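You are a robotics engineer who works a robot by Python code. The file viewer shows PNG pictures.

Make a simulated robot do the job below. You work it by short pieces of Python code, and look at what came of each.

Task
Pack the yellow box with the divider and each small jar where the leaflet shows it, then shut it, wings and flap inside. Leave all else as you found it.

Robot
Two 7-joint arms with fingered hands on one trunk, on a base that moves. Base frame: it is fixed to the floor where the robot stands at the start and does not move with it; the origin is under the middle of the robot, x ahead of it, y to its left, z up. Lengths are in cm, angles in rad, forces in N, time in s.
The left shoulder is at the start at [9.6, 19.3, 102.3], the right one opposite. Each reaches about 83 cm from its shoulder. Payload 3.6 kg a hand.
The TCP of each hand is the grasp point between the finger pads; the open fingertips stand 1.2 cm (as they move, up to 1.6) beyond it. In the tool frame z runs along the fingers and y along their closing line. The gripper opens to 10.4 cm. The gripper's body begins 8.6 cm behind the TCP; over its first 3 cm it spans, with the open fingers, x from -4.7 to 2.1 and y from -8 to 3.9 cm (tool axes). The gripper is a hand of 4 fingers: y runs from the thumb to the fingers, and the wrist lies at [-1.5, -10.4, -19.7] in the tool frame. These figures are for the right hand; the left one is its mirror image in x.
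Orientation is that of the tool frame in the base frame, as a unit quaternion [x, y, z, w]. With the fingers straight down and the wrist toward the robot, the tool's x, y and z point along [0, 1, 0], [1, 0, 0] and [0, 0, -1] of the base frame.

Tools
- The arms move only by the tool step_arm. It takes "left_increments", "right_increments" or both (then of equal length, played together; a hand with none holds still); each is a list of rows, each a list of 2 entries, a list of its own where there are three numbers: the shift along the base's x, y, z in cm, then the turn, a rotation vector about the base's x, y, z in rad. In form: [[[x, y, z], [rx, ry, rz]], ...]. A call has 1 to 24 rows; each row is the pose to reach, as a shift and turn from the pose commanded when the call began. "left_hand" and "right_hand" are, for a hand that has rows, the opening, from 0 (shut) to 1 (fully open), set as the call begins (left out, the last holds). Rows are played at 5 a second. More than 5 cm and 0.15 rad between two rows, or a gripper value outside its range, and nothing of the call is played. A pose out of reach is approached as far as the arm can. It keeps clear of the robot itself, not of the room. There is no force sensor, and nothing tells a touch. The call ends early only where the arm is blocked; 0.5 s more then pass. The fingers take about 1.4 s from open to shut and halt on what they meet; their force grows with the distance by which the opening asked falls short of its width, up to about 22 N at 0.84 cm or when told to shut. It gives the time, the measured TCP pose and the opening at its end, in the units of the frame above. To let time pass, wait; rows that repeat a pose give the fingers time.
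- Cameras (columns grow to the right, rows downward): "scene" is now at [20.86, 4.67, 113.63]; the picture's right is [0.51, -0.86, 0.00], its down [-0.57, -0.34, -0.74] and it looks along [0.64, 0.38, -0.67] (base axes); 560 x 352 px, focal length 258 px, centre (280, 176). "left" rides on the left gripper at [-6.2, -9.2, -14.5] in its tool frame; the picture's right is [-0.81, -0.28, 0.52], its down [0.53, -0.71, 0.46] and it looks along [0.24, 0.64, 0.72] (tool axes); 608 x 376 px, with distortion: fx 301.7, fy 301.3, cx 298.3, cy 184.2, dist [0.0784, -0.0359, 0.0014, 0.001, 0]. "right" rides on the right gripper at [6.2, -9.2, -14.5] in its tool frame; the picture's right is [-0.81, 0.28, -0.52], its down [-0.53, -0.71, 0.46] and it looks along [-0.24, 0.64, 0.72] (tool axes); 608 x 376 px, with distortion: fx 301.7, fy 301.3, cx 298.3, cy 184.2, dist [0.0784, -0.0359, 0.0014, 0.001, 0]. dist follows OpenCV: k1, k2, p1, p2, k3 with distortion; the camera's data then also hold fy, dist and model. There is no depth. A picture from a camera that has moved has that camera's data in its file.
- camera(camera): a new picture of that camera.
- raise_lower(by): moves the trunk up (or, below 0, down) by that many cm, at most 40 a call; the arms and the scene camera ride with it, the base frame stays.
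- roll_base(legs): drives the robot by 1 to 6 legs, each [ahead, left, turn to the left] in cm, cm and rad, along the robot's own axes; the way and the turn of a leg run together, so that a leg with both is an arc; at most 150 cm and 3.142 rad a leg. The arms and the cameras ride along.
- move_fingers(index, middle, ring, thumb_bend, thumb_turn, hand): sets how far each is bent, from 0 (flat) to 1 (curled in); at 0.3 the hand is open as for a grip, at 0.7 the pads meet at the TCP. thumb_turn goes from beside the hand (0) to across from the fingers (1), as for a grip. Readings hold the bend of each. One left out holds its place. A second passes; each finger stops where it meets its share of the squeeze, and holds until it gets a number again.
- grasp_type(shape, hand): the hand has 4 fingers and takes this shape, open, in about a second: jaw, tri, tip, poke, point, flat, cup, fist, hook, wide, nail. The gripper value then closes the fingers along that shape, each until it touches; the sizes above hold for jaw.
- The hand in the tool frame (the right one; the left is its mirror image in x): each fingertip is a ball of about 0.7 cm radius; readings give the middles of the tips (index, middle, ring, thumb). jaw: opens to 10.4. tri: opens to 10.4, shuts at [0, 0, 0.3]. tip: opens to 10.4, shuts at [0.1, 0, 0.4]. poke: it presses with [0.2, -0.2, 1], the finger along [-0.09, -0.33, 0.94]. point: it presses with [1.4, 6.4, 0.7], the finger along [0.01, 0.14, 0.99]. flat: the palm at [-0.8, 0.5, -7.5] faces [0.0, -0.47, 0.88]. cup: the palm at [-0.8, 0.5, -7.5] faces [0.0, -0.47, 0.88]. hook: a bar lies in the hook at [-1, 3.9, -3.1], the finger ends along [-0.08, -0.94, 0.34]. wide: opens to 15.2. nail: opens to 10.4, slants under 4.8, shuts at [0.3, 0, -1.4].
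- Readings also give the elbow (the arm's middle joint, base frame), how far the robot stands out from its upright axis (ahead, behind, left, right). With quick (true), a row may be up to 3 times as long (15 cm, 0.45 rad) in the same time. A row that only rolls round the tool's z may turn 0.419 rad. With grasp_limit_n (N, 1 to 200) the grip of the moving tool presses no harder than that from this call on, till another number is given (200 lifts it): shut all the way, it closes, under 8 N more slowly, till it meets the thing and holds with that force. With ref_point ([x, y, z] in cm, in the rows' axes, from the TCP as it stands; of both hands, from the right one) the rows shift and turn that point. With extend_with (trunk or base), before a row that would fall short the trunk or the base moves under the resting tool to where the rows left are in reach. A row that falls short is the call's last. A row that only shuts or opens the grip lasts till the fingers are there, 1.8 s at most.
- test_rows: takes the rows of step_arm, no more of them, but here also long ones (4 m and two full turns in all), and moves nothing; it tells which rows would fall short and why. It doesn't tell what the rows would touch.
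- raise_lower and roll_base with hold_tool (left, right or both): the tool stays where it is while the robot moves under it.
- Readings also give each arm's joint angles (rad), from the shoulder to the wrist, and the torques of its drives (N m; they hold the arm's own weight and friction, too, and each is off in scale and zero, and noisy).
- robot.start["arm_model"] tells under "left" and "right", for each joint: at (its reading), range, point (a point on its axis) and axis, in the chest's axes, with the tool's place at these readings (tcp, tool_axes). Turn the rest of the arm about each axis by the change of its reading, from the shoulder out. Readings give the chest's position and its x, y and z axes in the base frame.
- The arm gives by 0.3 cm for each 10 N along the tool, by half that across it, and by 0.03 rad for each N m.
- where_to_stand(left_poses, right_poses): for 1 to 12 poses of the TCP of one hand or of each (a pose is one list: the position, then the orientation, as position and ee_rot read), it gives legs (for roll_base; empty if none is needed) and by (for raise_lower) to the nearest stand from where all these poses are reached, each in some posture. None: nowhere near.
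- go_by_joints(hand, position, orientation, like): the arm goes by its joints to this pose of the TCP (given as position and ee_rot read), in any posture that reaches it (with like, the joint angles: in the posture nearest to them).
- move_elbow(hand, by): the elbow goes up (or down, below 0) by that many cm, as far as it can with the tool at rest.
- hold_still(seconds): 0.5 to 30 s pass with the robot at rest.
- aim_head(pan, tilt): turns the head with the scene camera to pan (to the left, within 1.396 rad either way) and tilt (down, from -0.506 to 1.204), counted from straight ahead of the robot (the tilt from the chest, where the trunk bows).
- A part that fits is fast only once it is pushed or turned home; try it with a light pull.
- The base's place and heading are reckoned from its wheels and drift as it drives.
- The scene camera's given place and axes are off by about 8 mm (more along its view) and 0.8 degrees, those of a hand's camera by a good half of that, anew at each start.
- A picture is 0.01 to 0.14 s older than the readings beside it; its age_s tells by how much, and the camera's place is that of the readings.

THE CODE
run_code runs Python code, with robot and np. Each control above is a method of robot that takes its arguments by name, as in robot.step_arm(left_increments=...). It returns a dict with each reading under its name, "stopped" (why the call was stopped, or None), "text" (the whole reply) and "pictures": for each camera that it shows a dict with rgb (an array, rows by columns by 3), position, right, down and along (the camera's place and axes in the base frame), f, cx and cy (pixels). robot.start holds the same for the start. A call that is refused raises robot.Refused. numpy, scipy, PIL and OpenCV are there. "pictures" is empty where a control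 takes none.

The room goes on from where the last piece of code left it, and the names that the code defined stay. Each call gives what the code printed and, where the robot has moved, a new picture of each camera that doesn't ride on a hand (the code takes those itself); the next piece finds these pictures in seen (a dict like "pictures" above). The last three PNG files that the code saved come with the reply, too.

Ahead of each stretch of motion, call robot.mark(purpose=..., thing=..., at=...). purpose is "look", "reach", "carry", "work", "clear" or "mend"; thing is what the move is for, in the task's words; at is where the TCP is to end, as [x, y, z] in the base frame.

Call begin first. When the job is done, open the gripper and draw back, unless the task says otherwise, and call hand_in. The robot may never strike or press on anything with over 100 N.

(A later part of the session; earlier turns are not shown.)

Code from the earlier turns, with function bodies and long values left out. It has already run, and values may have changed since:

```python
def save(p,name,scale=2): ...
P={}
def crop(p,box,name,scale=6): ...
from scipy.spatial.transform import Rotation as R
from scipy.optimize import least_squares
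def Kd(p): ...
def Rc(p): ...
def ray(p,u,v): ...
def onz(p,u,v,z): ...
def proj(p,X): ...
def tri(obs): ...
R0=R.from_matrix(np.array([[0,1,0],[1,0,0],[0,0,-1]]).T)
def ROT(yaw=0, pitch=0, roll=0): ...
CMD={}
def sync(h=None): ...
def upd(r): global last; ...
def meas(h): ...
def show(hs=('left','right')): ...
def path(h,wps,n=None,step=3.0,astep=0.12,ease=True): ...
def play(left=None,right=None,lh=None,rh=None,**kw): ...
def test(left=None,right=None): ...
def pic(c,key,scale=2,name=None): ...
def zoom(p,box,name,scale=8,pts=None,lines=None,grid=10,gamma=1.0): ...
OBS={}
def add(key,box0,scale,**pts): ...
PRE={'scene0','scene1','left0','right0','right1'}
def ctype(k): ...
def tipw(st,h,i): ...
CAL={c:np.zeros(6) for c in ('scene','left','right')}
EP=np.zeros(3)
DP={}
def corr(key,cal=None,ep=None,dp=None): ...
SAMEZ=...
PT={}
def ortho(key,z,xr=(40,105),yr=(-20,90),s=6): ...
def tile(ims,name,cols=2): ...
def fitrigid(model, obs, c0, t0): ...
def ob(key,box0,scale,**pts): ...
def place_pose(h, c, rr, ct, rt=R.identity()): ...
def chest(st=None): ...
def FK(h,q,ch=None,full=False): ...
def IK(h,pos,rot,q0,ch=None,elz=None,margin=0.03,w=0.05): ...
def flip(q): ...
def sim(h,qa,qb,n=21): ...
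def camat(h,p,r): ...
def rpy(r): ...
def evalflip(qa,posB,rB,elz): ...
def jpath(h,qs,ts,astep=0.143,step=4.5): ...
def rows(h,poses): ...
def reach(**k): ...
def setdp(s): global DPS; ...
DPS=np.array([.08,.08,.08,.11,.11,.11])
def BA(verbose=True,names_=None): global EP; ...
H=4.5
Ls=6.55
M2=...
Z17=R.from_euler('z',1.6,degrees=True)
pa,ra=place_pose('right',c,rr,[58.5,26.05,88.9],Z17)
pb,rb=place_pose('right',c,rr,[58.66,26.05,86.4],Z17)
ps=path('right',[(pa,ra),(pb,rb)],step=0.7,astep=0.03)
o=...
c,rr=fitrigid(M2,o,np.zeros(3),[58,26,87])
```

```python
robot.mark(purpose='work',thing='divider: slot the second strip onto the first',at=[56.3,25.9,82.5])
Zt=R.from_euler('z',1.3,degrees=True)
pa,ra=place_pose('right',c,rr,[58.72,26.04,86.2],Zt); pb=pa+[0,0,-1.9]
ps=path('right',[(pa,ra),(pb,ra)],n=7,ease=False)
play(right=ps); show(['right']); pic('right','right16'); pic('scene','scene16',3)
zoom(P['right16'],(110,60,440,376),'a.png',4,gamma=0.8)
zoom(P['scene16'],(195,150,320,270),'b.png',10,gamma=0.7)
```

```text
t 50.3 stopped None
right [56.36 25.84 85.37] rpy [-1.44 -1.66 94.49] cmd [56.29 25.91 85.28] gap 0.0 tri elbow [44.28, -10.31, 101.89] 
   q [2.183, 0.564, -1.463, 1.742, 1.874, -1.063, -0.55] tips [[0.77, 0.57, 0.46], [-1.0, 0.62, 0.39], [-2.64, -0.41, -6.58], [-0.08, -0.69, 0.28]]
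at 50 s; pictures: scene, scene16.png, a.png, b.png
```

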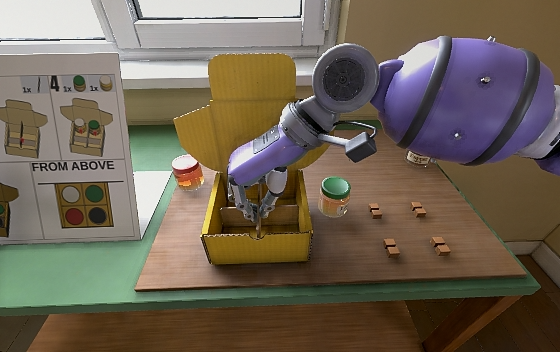

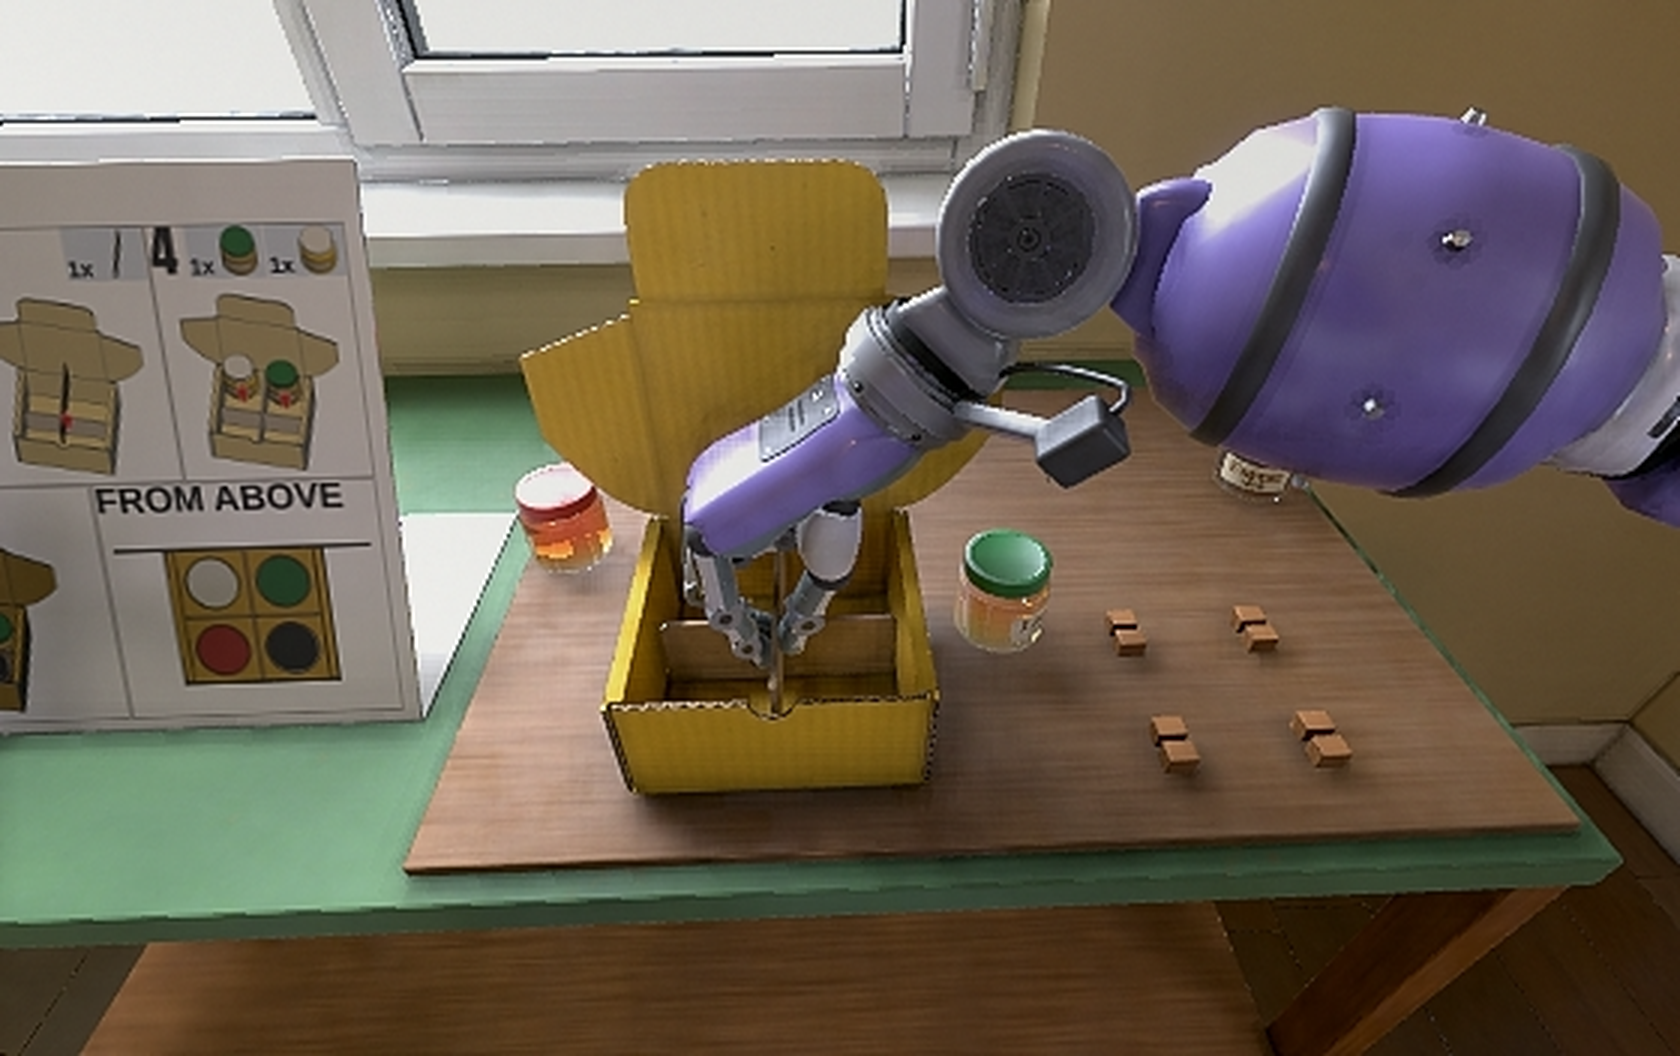

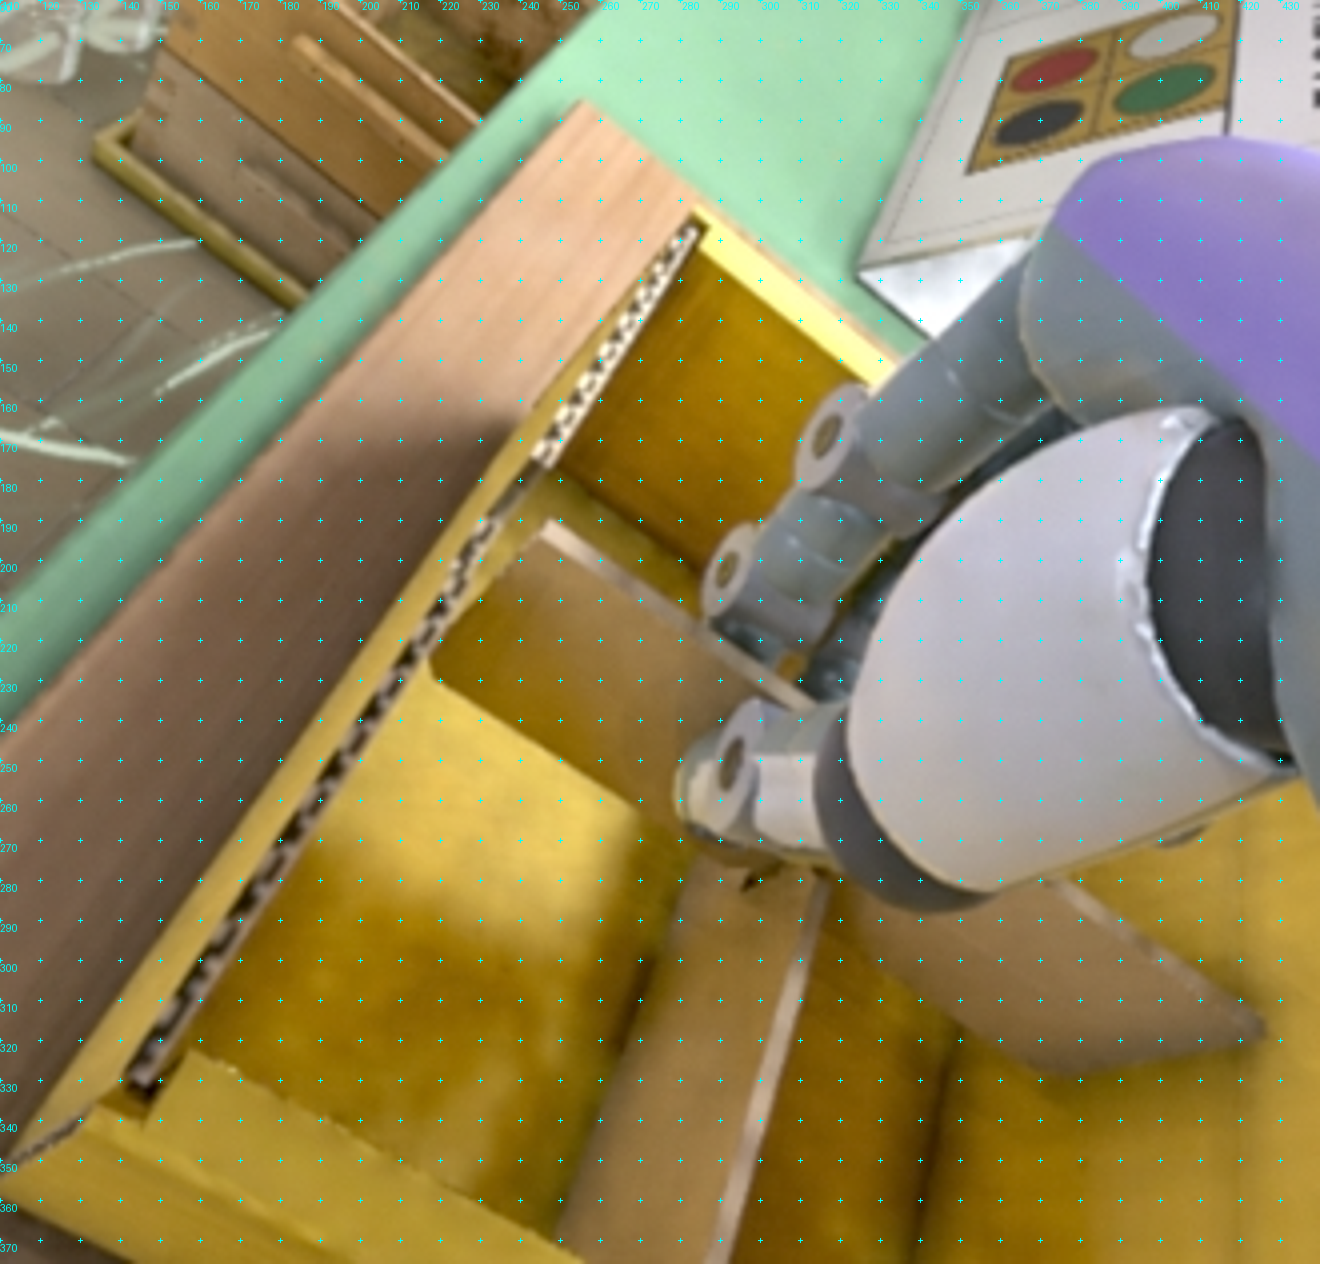

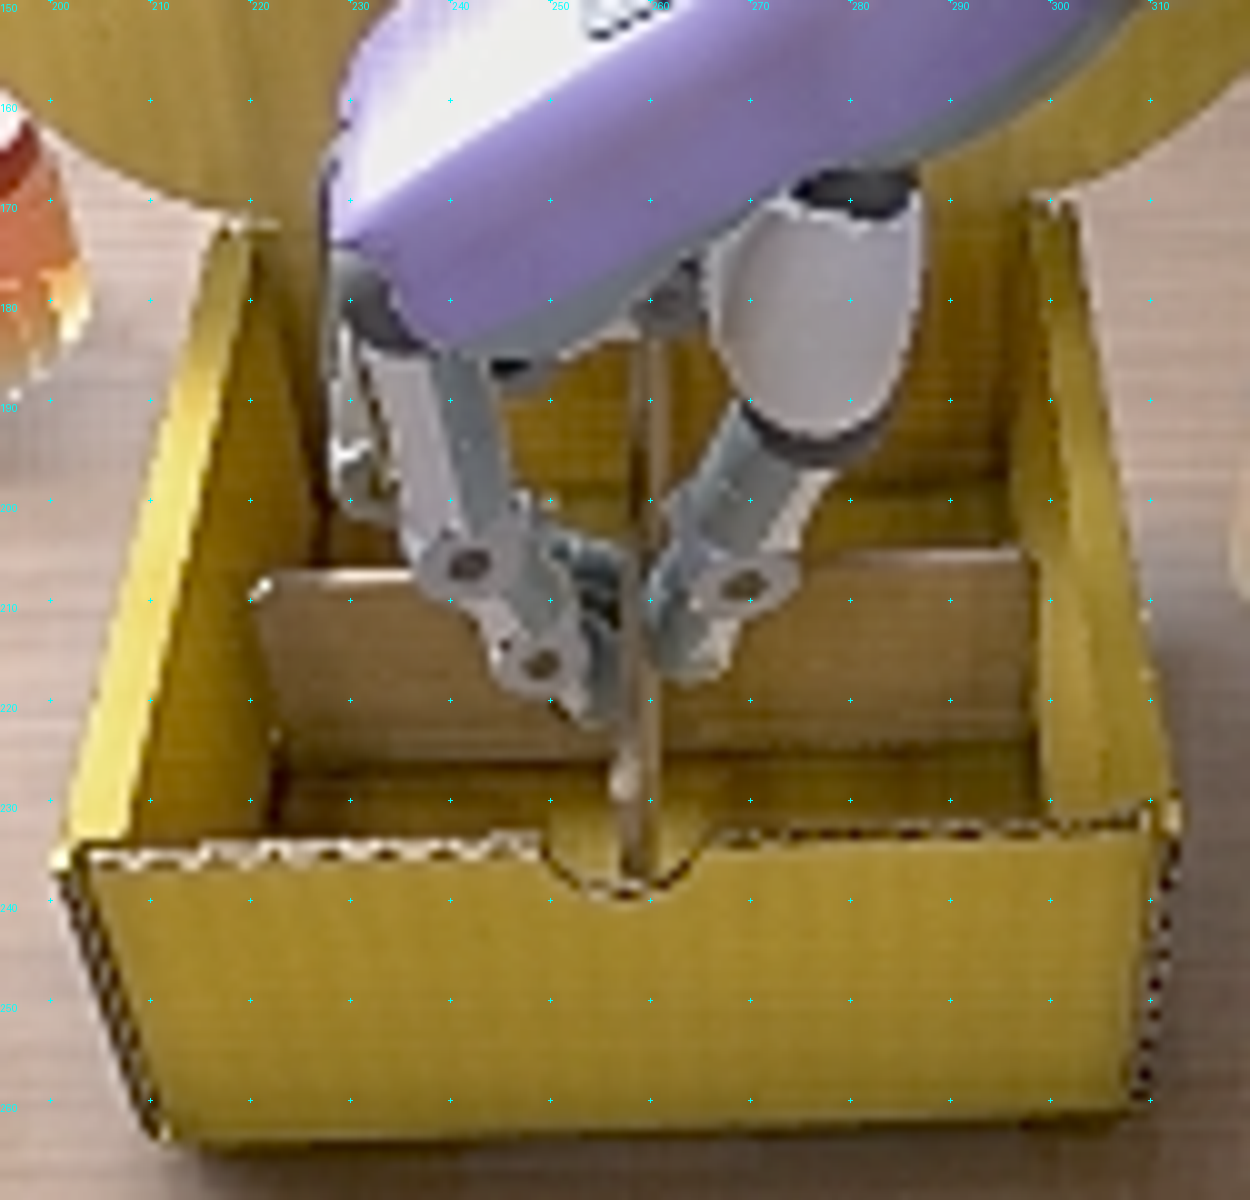

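```python
p0,r0=CMD['right']
ps=path('right',[(p0+[0,0.03,-2.95],r0)],n=7)
play(right=ps); show(['right']); pic('right','right17'); pic('scene','scene17',3)
zoom(P['right17'],(110,60,440,376),'a.png',4,gamma=0.8,pts=[OBS['right15',n] for n in ()]+[(u,v) for k,n,u,v in o if k=='right15'])
zoom(P['scene17'],(195,150,320,270),'b.png',10,gamma=0.7)
```

```text
t 51.9 stopped None
right [56.41 25.99 82.48] rpy [-1.55 -1.66 94.38] cmd [56.29 25.94 82.33] gap 0.0 tri elbow [44.24, -10.45, 100.34] 
   q [2.129, 0.564, -1.478, 1.744, 1.831, -1.026, -0.564] tips [[0.77, 0.57, 0.46], [-1.0, 0.46, 0.24], [-2.64, -0.41, -6.58], [-0.08, -0.69, 0.28]]
at 52 s; pictures: scene, scene17.png, a.png, b.png
```

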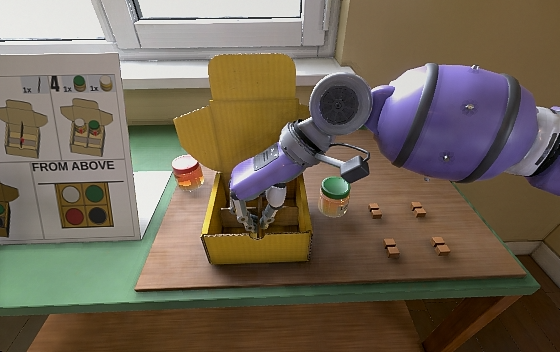

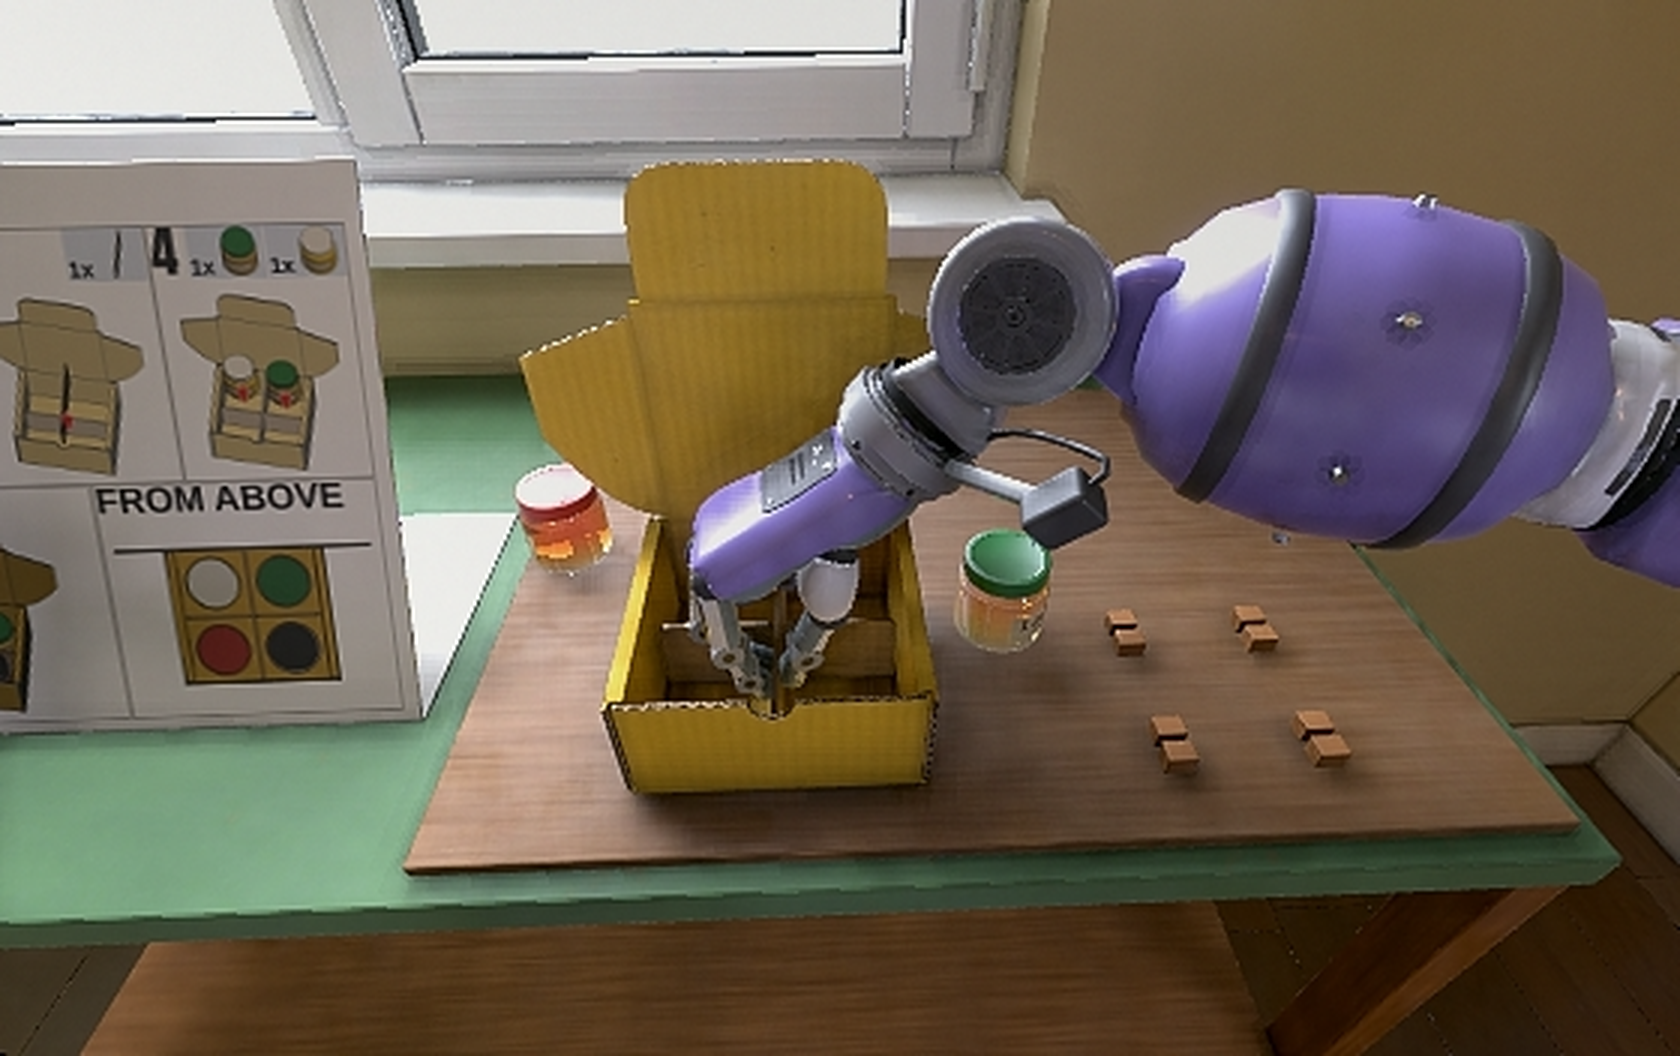

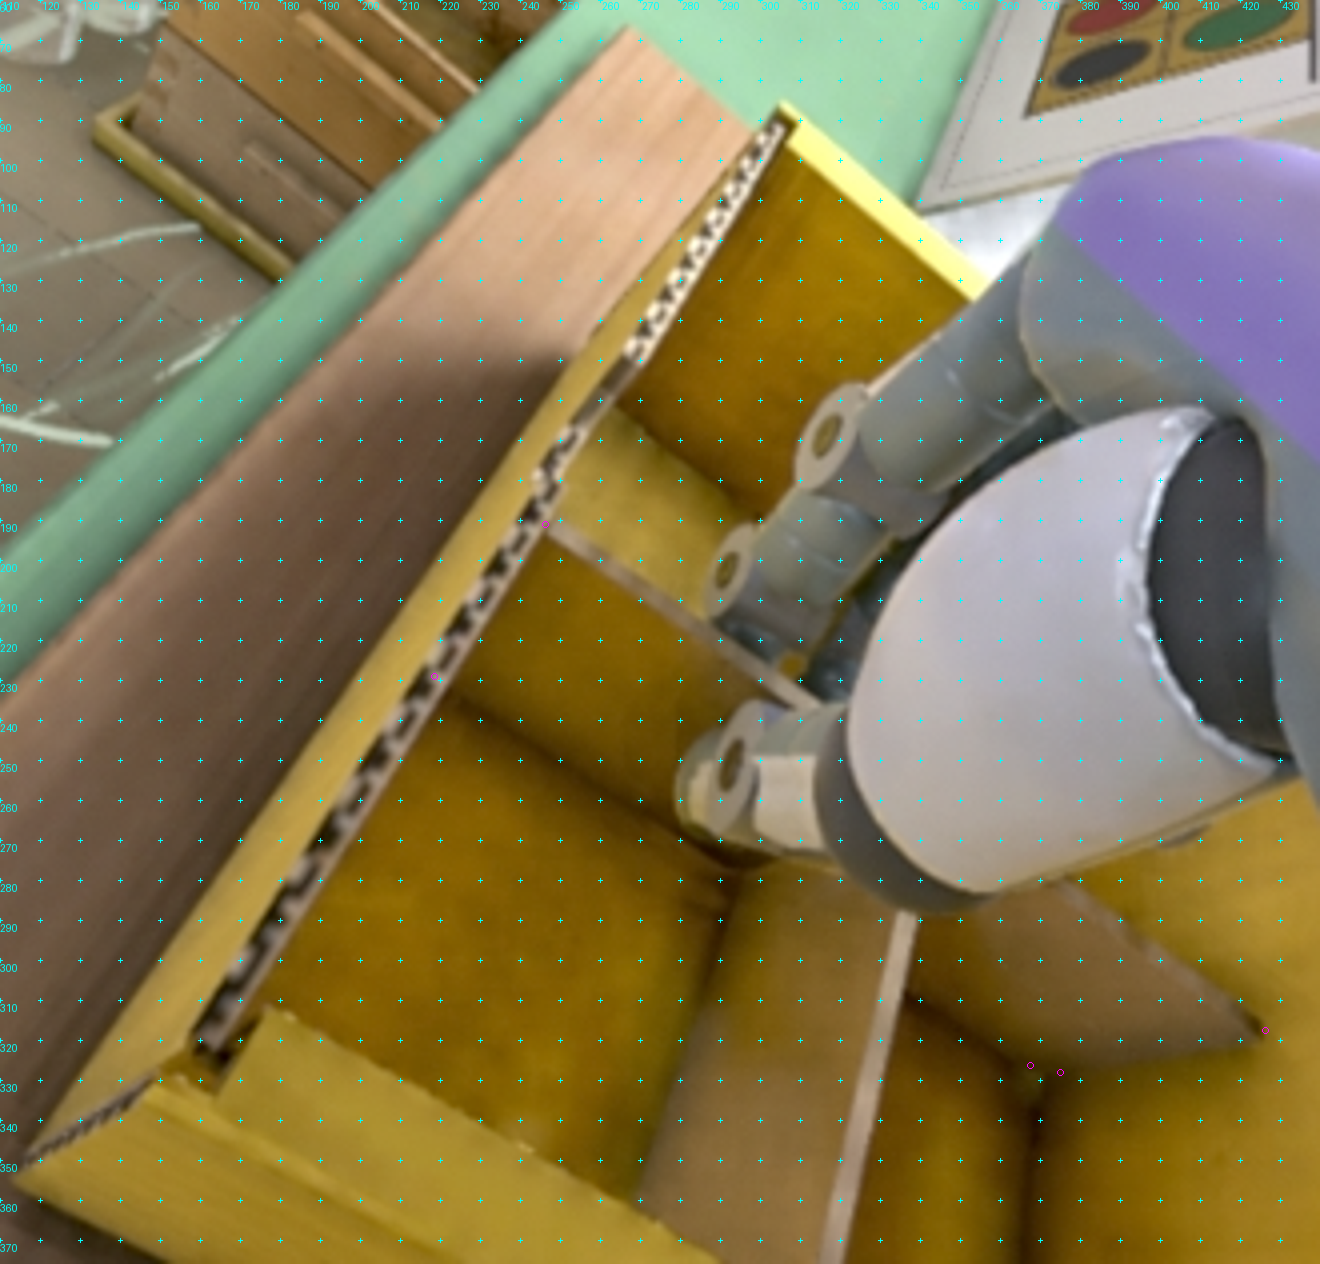

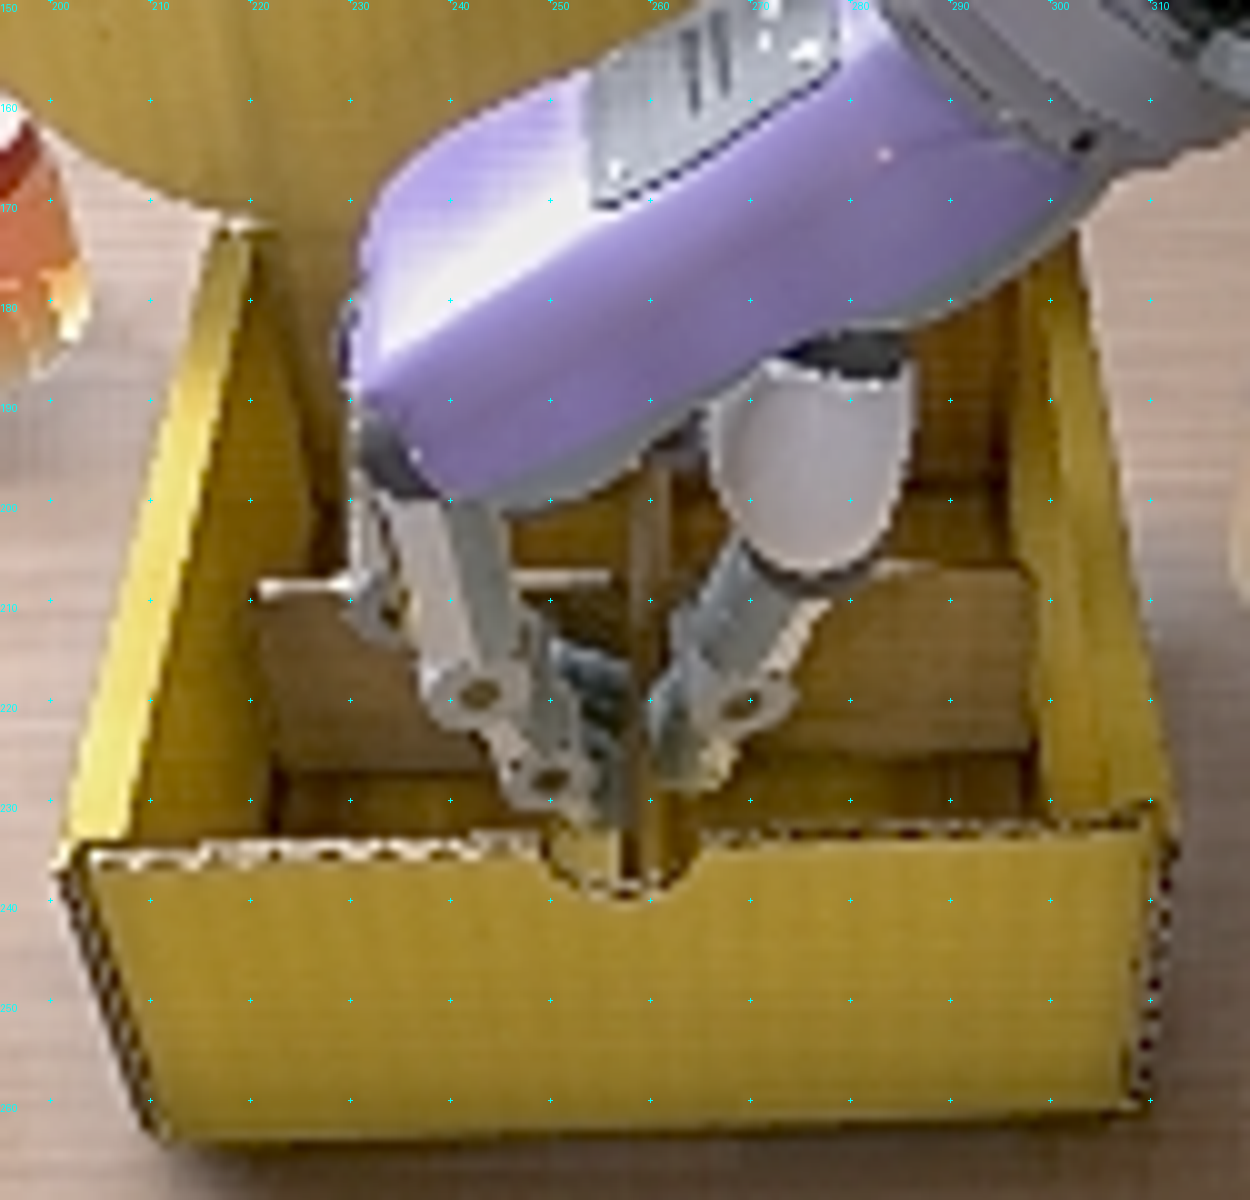

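```python
print('leaf top',tri([(corr('scene2'),357/3,160/3),(corr('scene1'),683/3,30/3)]),PT['leafBR'],PT['leafFoot'])
for n in ('wingL','wingLk','wingR','wingRk','lidTL','lidTR'): print(n,PT[n])
s2=corr('scene2')
def onx(q,u,v,x):
    o,r=ray(q,u,v); return o+r*(x-o[0])/r[0]
print('flap',[onx(s2,165+X/6,45+Y/6,64.9) for X,Y in ((260,130),(350,59),(700,52),(786,150),(283,325),(780,322))])
print('wing top root',onx(s2,165+268/6,45+362/6,64.9),onx(s2,165+803/6,45+354/6,65.3))
# jar size: project circles
def circ(c,r,z,n=40): t=np.linspace(0,2*np.pi,n); return np.c_[c[0]+r*np.cos(t),c[1]+r*np.sin(t),np.full(n,z)]
g=PT['green']; q=corr('right10')
zoom(P['right10'],(80,45,240,210),'a.png',7,lines=[proj(q,circ(g,2.55,g[2])),proj(q,circ(g,2.55,g[2]-1.0)),proj(q,circ(g,2.8,79.3)),proj(q,circ(g,2.8,82.8))],grid=0)
zoom(P['right10'],(80,45,240,210),'b.png',7)
g=PT['red']; q=corr('right6')
zoom(P['right6'],(120,40,220,150),'c.png',10,lines=[proj(q,circ(g,2.55,g[2])),proj(q,circ(g,2.55,g[2]-1.0)),proj(q,circ(g,2.8,79.3)),proj(q,circ(g,2.8,82.8))],grid=0)
# finger joints in the tool frame, from the hand camera (disc faces at x = x0)
def intool(key,u,v,x0):
    q=corr(key); st=P[key]['state']; p=np.array(st['right_position']); r=R.from_quat(st['right_ee_rot']); q2=corr(key,dp=np.zeros(6))
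    o,d=ray(q2,u,v); o=r.inv().apply(o-p); d=r.inv().apply(d); return o+d*(x0-o[0])/d[0]
for key,pts in (('right0',dict(PIP=(661,290,1.6),DIP=(625,316,1.45),tIP=(533,658,0.9))),('right2',dict(PIP=(646,298,1.8),DIP=(597,359,1.7),tIP=(562,578,0.9))),('right14',dict(PIP=(630,335,1.8),DIP=(581,405,1.7),tIP=(584,500,0.9)))):
    print(key,{n:intool(key,u/2,v/2,x).round(2).tolist() for n,(u,v,x) in pts.items()})
st=P['scene2']['state']; p=np.array(st['right_position']); r=R.from_quat(st['right_ee_rot'])
for n,(a,b) in dict(PIP=((653,226),(646,298)),DIP=((626,368),(597,359)),tIP=((929,633),(562,578))).items():
    X,e=tri([(s2,350+a[0]/8,120+a[1]/8),(corr('right2'),b[0]/2,b[1]/2)]); print(n,r.inv().apply(X-p),e)
```

```text
leaf top (array([ 71.46,  46.72, 104.32]), [0.02, 0.02]) [56.78 46.48 78.23] [75.58 46.91 78.41]
wingL [64.84 38.54 96.65]
wingLk [65.25 38.69 91.69]
wingR [65.88 13.79 96.52]
wingRk [65.78 13.69 91.92]
lidTL [65.05 32.72 99.54]
lidTR [65.42 19.73 99.48]
flap [array([ 64.9 ,  31.94, 104.26]), array([ 64.9 ,  29.75, 105.71]), array([ 64.9 ,  22.24, 105.8 ]), array([ 64.9 ,  20.32, 103.75]), array([64.9 , 32.19, 99.79]), array([64.9 , 20.32, 99.76])]
wing top root [64.9  32.72 98.86] [65.3  19.7  98.77]
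right0 {'PIP': [1.6, 4.51, -3.35], 'DIP': [1.45, 5.45, -0.86], 'tIP': [0.9, -5.36, -1.32]}
right2 {'PIP': [1.8, 4.27, -3.14], 'DIP': [1.7, 3.44, -0.74], 'tIP': [0.9, -3.53, -1.64]}
right14 {'PIP': [1.8, 2.45, -3.45], 'DIP': [1.7, 1.15, -1.47], 'tIP': [0.9, -1.57, -1.89]}
PIP [ 1.92  3.91 -3.45] [0.01, 0.01]
DIP [ 1.84  3.12 -1.15] [0.05, 0.05]
tIP [ 0.9  -3.53 -1.66] [0.01, 0.01]
at 52 s; pictures: a.png, b.png, c.png
```

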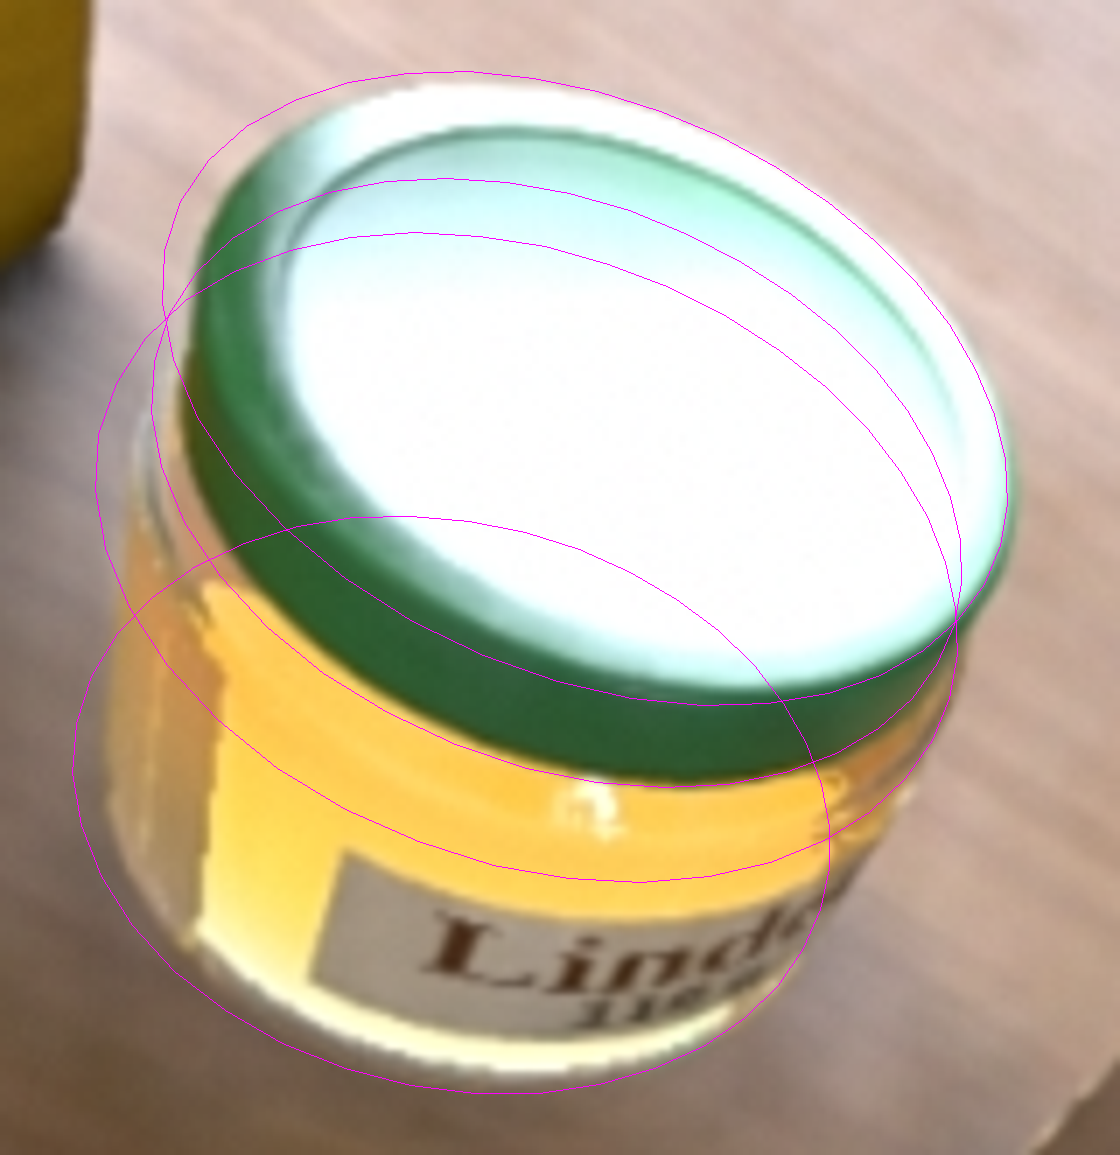

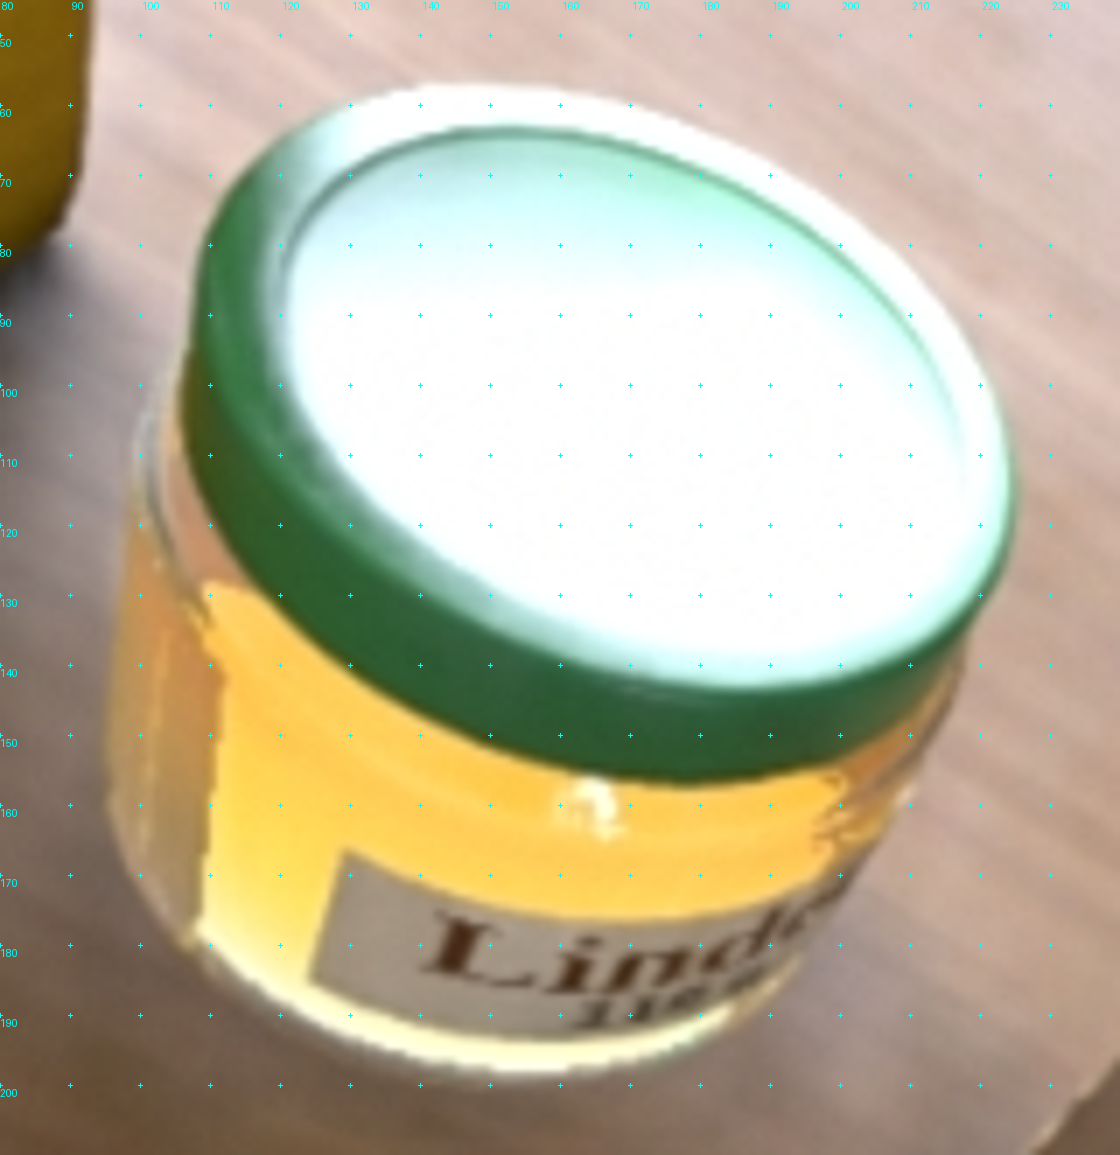

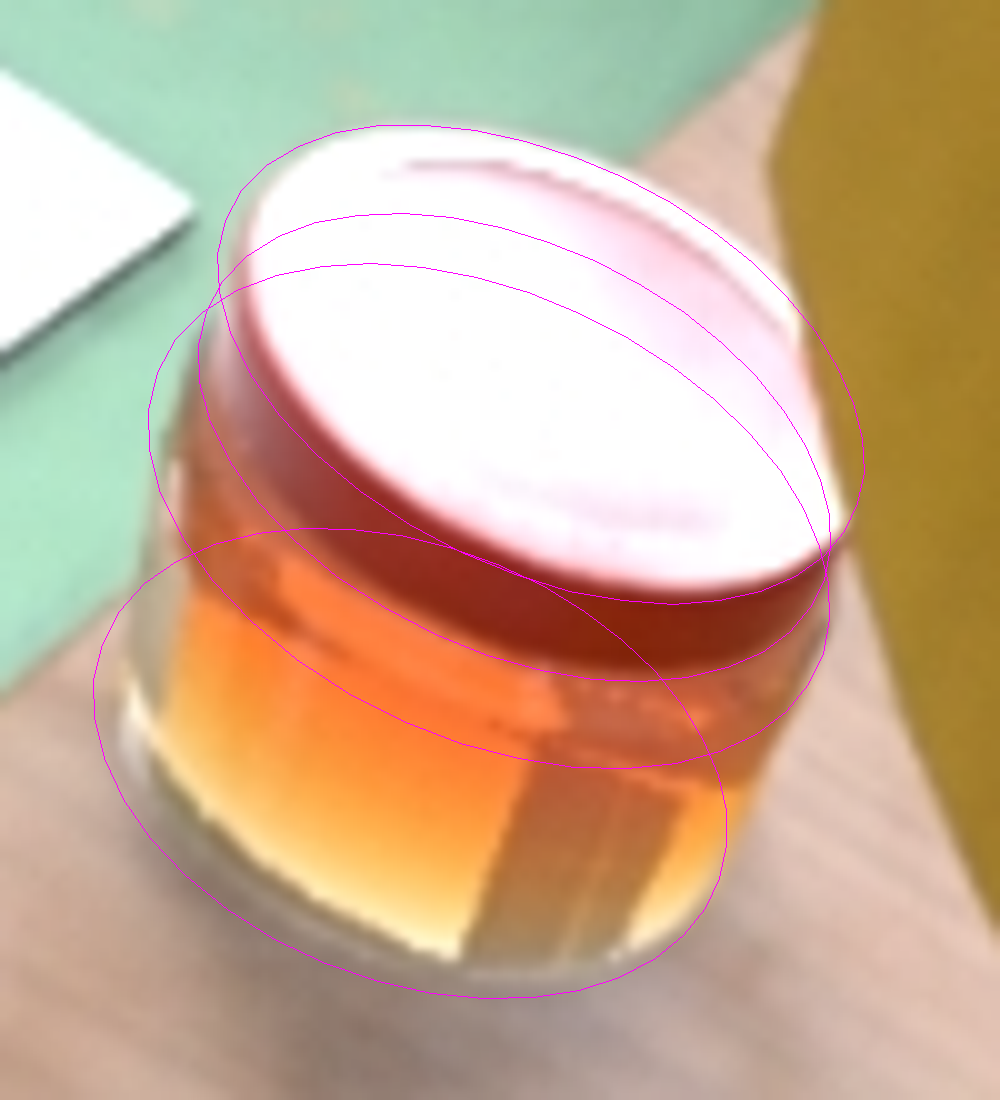

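```python
def seg(a,b,ra,rb,n=4): return [np.r_[np.array(a,float)*(1-t)+np.array(b,float)*t,ra*(1-t)+rb*t] for t in np.linspace(0,1,n)]
def hand(h,shape,g):
    I=lambda a,b,c: np.interp(g,[0,3.7,10.4],[a,b,c]); t=g/2+0.68; S=[]
    def finger(xt,xm,ex):
        tip=(xt,t,0.4); dip=(xt*.85+xm*.15,I(1.3,3.25,5.7)+ex*.45,I(-1.3,-1.0,-1.1)); pip=(xt*.55+xm*.45,I(2.5,4.0,5.2)+ex,I(-3.45,-3.35,-3.5)); mcp=(xm,2.7,-7.8)
        return seg(tip,dip,.72,.85,3)+seg(dip,pip,.85,.92)+seg(pip,mcp,.92,1.1,5)
    def curled(x): return seg((x,-0.6,-5.8),(x,-0.4,-4.2),.72,.85,2)+seg((x,-0.4,-4.2),(x,2.2,-3.4),.85,.92)+seg((x,2.2,-3.4),(x-.5,2.7,-7.8),.92,1.1,5)
    if shape=='tip': S+=finger(0.1,1.3,0)+curled(-1.0)+curled(-2.8)
    elif shape=='tri': S+=finger(0.9,1.3,0)+finger(-0.9,-1.0,0.9)+curled(-2.7)
    else: S+=finger(0.6,1.3,0)+finger(-1.1,-1.0,0.9)+finger(-2.8,-3.3,0.4)
    ip=(0,-I(1.55,3.5,5.6),I(-1.9,-1.65,-1.4)); mc=(0.2,-I(2.6,3.8,4.7),-5.0); bs=(0.3,-I(3.0,3.4,3.7),-7.5)
    S+=seg((0,-t,0.3),ip,.78,.95,3)+seg(ip,mc,.95,1.25,4)+seg(mc,bs,1.5,1.7,3)
    for x in (0.7,-1.3,-3.3): S+=seg((x,2.5,-8.3),(x*.8-.3,-3.3,-12.3),1.4,2.0,5)
    S+=seg((-1.5,-5.3,-13.3),(-1.5,-8,-16.6),3.4,3.2,3)+[np.array([-1.5,-10.4,-19.7,5.6])]+seg((1,-7.5,-15),(6.4,-9.9,-15.3),1.0,1.0,4)+[np.array([6.5,-10,-15.4,2.2])]
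    S=np.array(S)
    if h=='left': S[:,0]*=-1
    return S
BO=np.array([58.45,26.03,0]); BR=R.from_euler('z',1.5,degrees=True)
def bw(p): return BR.apply(p)+BO
def wb(p): return BR.inv().apply(np.array(p,float)-BO)
def sdbox(X,lo,hi):
    d=np.maximum(np.array(lo)-X,X-np.array(hi)); return np.linalg.norm(np.maximum(d,0),axis=1)+np.minimum(d.max(1),0)
def sdcyl(X,c,r,z0,z1):
    d=np.c_[np.hypot(X[:,0]-c[0],X[:,1]-c[1])-r,np.maximum(z0-X[:,2],X[:,2]-z1)]; return np.linalg.norm(np.maximum(d,0),axis=1)+np.minimum(d.max(1),0)
LB=PT['leafBR']; LT=np.array([71.46,46.72,104.32]); lu=(LT-LB)/np.linalg.norm(LT-LB); ly=np.array([-0.03,1,0]); ly-=lu*(ly@lu); ly/=np.linalg.norm(ly); LM=np.array([lu,ly,np.cross(lu,ly)])
DX,DY=0.27,0.0
def env(X,jars=(),lid=True):
    B=wb(X); D={'wallL':sdbox(B,[-7.1,6.85,78.9],[7.1,7.75,86.12]),'wallR':sdbox(B,[-7.1,-7.75,78.9],[7.1,-6.85,86.12]),'front':sdbox(B,[-7.1,-7.7,78.9],[-6.8,7.7,86.05]),'back':sdbox(B,[6.82,-7.7,78.9],[7.1,7.7,86.1]),
      'div':np.minimum(sdbox(B,[DX-.15,-6.55,79],[DX+.15,6.55,83.7]),sdbox(B,[DX-6.55,DY-.15,79],[DX+6.55,DY+.15,83.7])),
      'leaf':np.minimum(sdbox((X-LB)@LM.T,[0,0,-.2],[30,41,.2]),sdbox(X,[57,46.8,77],[75.6,87,78.5])),'table':X[:,2]-78.9}
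    if lid: D['lid']=np.min([sdbox(B,[6.72,-6.6,86],[7.1,6.6,105.8]),sdbox(B,[6.72,-12.45,91.0],[7.1,12.45,97.0]),sdbox(B,[6.72,-9.5,97],[7.1,9.5,98.5]),sdbox(B,[6.72,-10.8,88.3],[7.1,10.8,91]),sdbox(B,[6.72,-8.8,86.6],[7.1,8.8,88.3])],0)
    for i,j in enumerate(jars): D['jar%d'%i]=np.minimum(sdcyl(X,j,2.45,j[2]-1.5,j[2]),sdcyl(X,j,2.65,j[2]-5.8,j[2]-1.5))
    return D
def clear(h,shape,g,p,r,jars=(),extra=None,lid=True):
    S=hand(h,shape,g); X=p+r.apply(S[:,:3]); rad=S[:,3]
    if extra is not None: X=np.vstack([X,extra[:,:3]]); rad=np.r_[rad,extra[:,3]]
    D=env(X,jars,lid); k=min(D,key=lambda k:(D[k]-rad).min()); i=int(np.argmin(D[k]-rad)); return round(float((D[k]-rad)[i]),2),k,i
def GR(yaw,tilt=0,pitch=0):  # tilt about the closing line (+: body leans to the left of the heading), then yaw
    return R.from_euler('z',yaw,degrees=True)*R.from_euler('y',pitch,degrees=True)*R.from_euler('x',-tilt,degrees=True)*R0
def cell(sx,sy,gap=0.2): return bw([DX+sx*(2.8+gap),DY+sy*(2.8+gap),85.05])
CELL=dict(white=cell(1,1),green=cell(1,-1),red=cell(-1,1),black=cell(-1,-1)); print(CELL)
def grip(j,r,depth=0.45): return np.array(j,float)-[0,0,depth]-r.apply([0,0,0.35])
for name,h,others in (('white','right',[]),('green','right',['white']),('red','left',['white','green']),('red','right',['white','green']),('black','right',['white','green','red'])):
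    for shape in ('tri','tip'):
        res=[]
        for yaw in range(-90,151,5):
            for tilt in range(-45,46,5):
                if shape=='tri' and abs(tilt)>25: continue
                r=GR(yaw,tilt); cl=clear(h,shape,5.25,grip(CELL[name],r),r,[CELL[o_] for o_ in others]); res.append((cl[0]-0.002*abs(tilt),yaw,tilt,cl))
        res.sort(reverse=True); out=[]
        for a in res:
            if all(abs(a[1]-b[1])>25 for b in out): out.append(a)
        print(name,h,shape,[a[1:] for a in out[:4]])
```

```text
{'white': array([61.64, 29.11, 85.05]), 'green': array([61.8 , 23.12, 85.05]), 'red': array([55.64, 28.96, 85.05]), 'black': array([55.8 , 22.96, 85.05])}
white right tri [(-55, -15, (-0.1, 'div', 12)), (-85, 0, (-0.65, 'wallL', 36)), (120, 25, (-0.74, 'wallL', 14)), (50, 20, (-0.77, 'wallL', 2))]
white right tip [(-45, -30, (0.3, 'lid', 2)), (135, 45, (0.25, 'div', 0)), (35, 20, (-0.15, 'lid', 2)), (105, 45, (-0.46, 'wallL', 4))]
green right tri [(50, 25, (-0.43, 'jar0', 2)), (135, 25, (-0.49, 'wallR', 37)), (105, 10, (-0.6, 'wallR', 36)), (-40, -15, (-0.73, 'wallR', 14))]
green right tip [(45, 25, (0.25, 'div', 0)), (-45, -20, (0.08, 'lid', 6)), (140, 30, (-0.44, 'wallR', 36)), (75, 10, (-0.56, 'jar0', 1))]
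red left tri [(-45, 0, (0.1, 'wallL', 37)), (45, -20, (-0.22, 'jar0', 2)), (-5, -5, (-0.5, 'jar0', 12)), (125, 15, (-0.49, 'wallL', 2))]
red left tip [(50, 0, (0.24, 'div', 34)), (-40, 0, (0.24, 'div', 0)), (130, 20, (0.14, 'wallL', 2)), (20, 5, (-0.41, 'front', 36))]
red right tri [(-45, 0, (0.1, 'wallL', 37)), (45, -15, (-0.1, 'div', 12)), (5, 10, (-0.48, 'front', 37)), (-75, -5, (-0.54, 'wallL', 36))]
red right tip [(45, -10, (0.3, 'div', 0)), (-45, -10, (0.23, 'front', 36)), (125, 20, (0.17, 'div', 34)), (15, 0, (-0.42, 'front', 36))]
black right tri [(45, 0, (0.07, 'jar1', 13)), (130, 5, (-0.2, 'wallR', 37)), (-40, 15, (-0.19, 'wallR', 14)), (5, 10, (-0.48, 'front', 37))]
black right tip [(-45, 0, (0.27, 'div', 0)), (45, 0, (0.23, 'wallR', 36)), (140, 10, (-0.03, 'front', 4)), (15, 0, (-0.42, 'front', 36))]
at 52 s; pictures: none, as the robot has not moved
```

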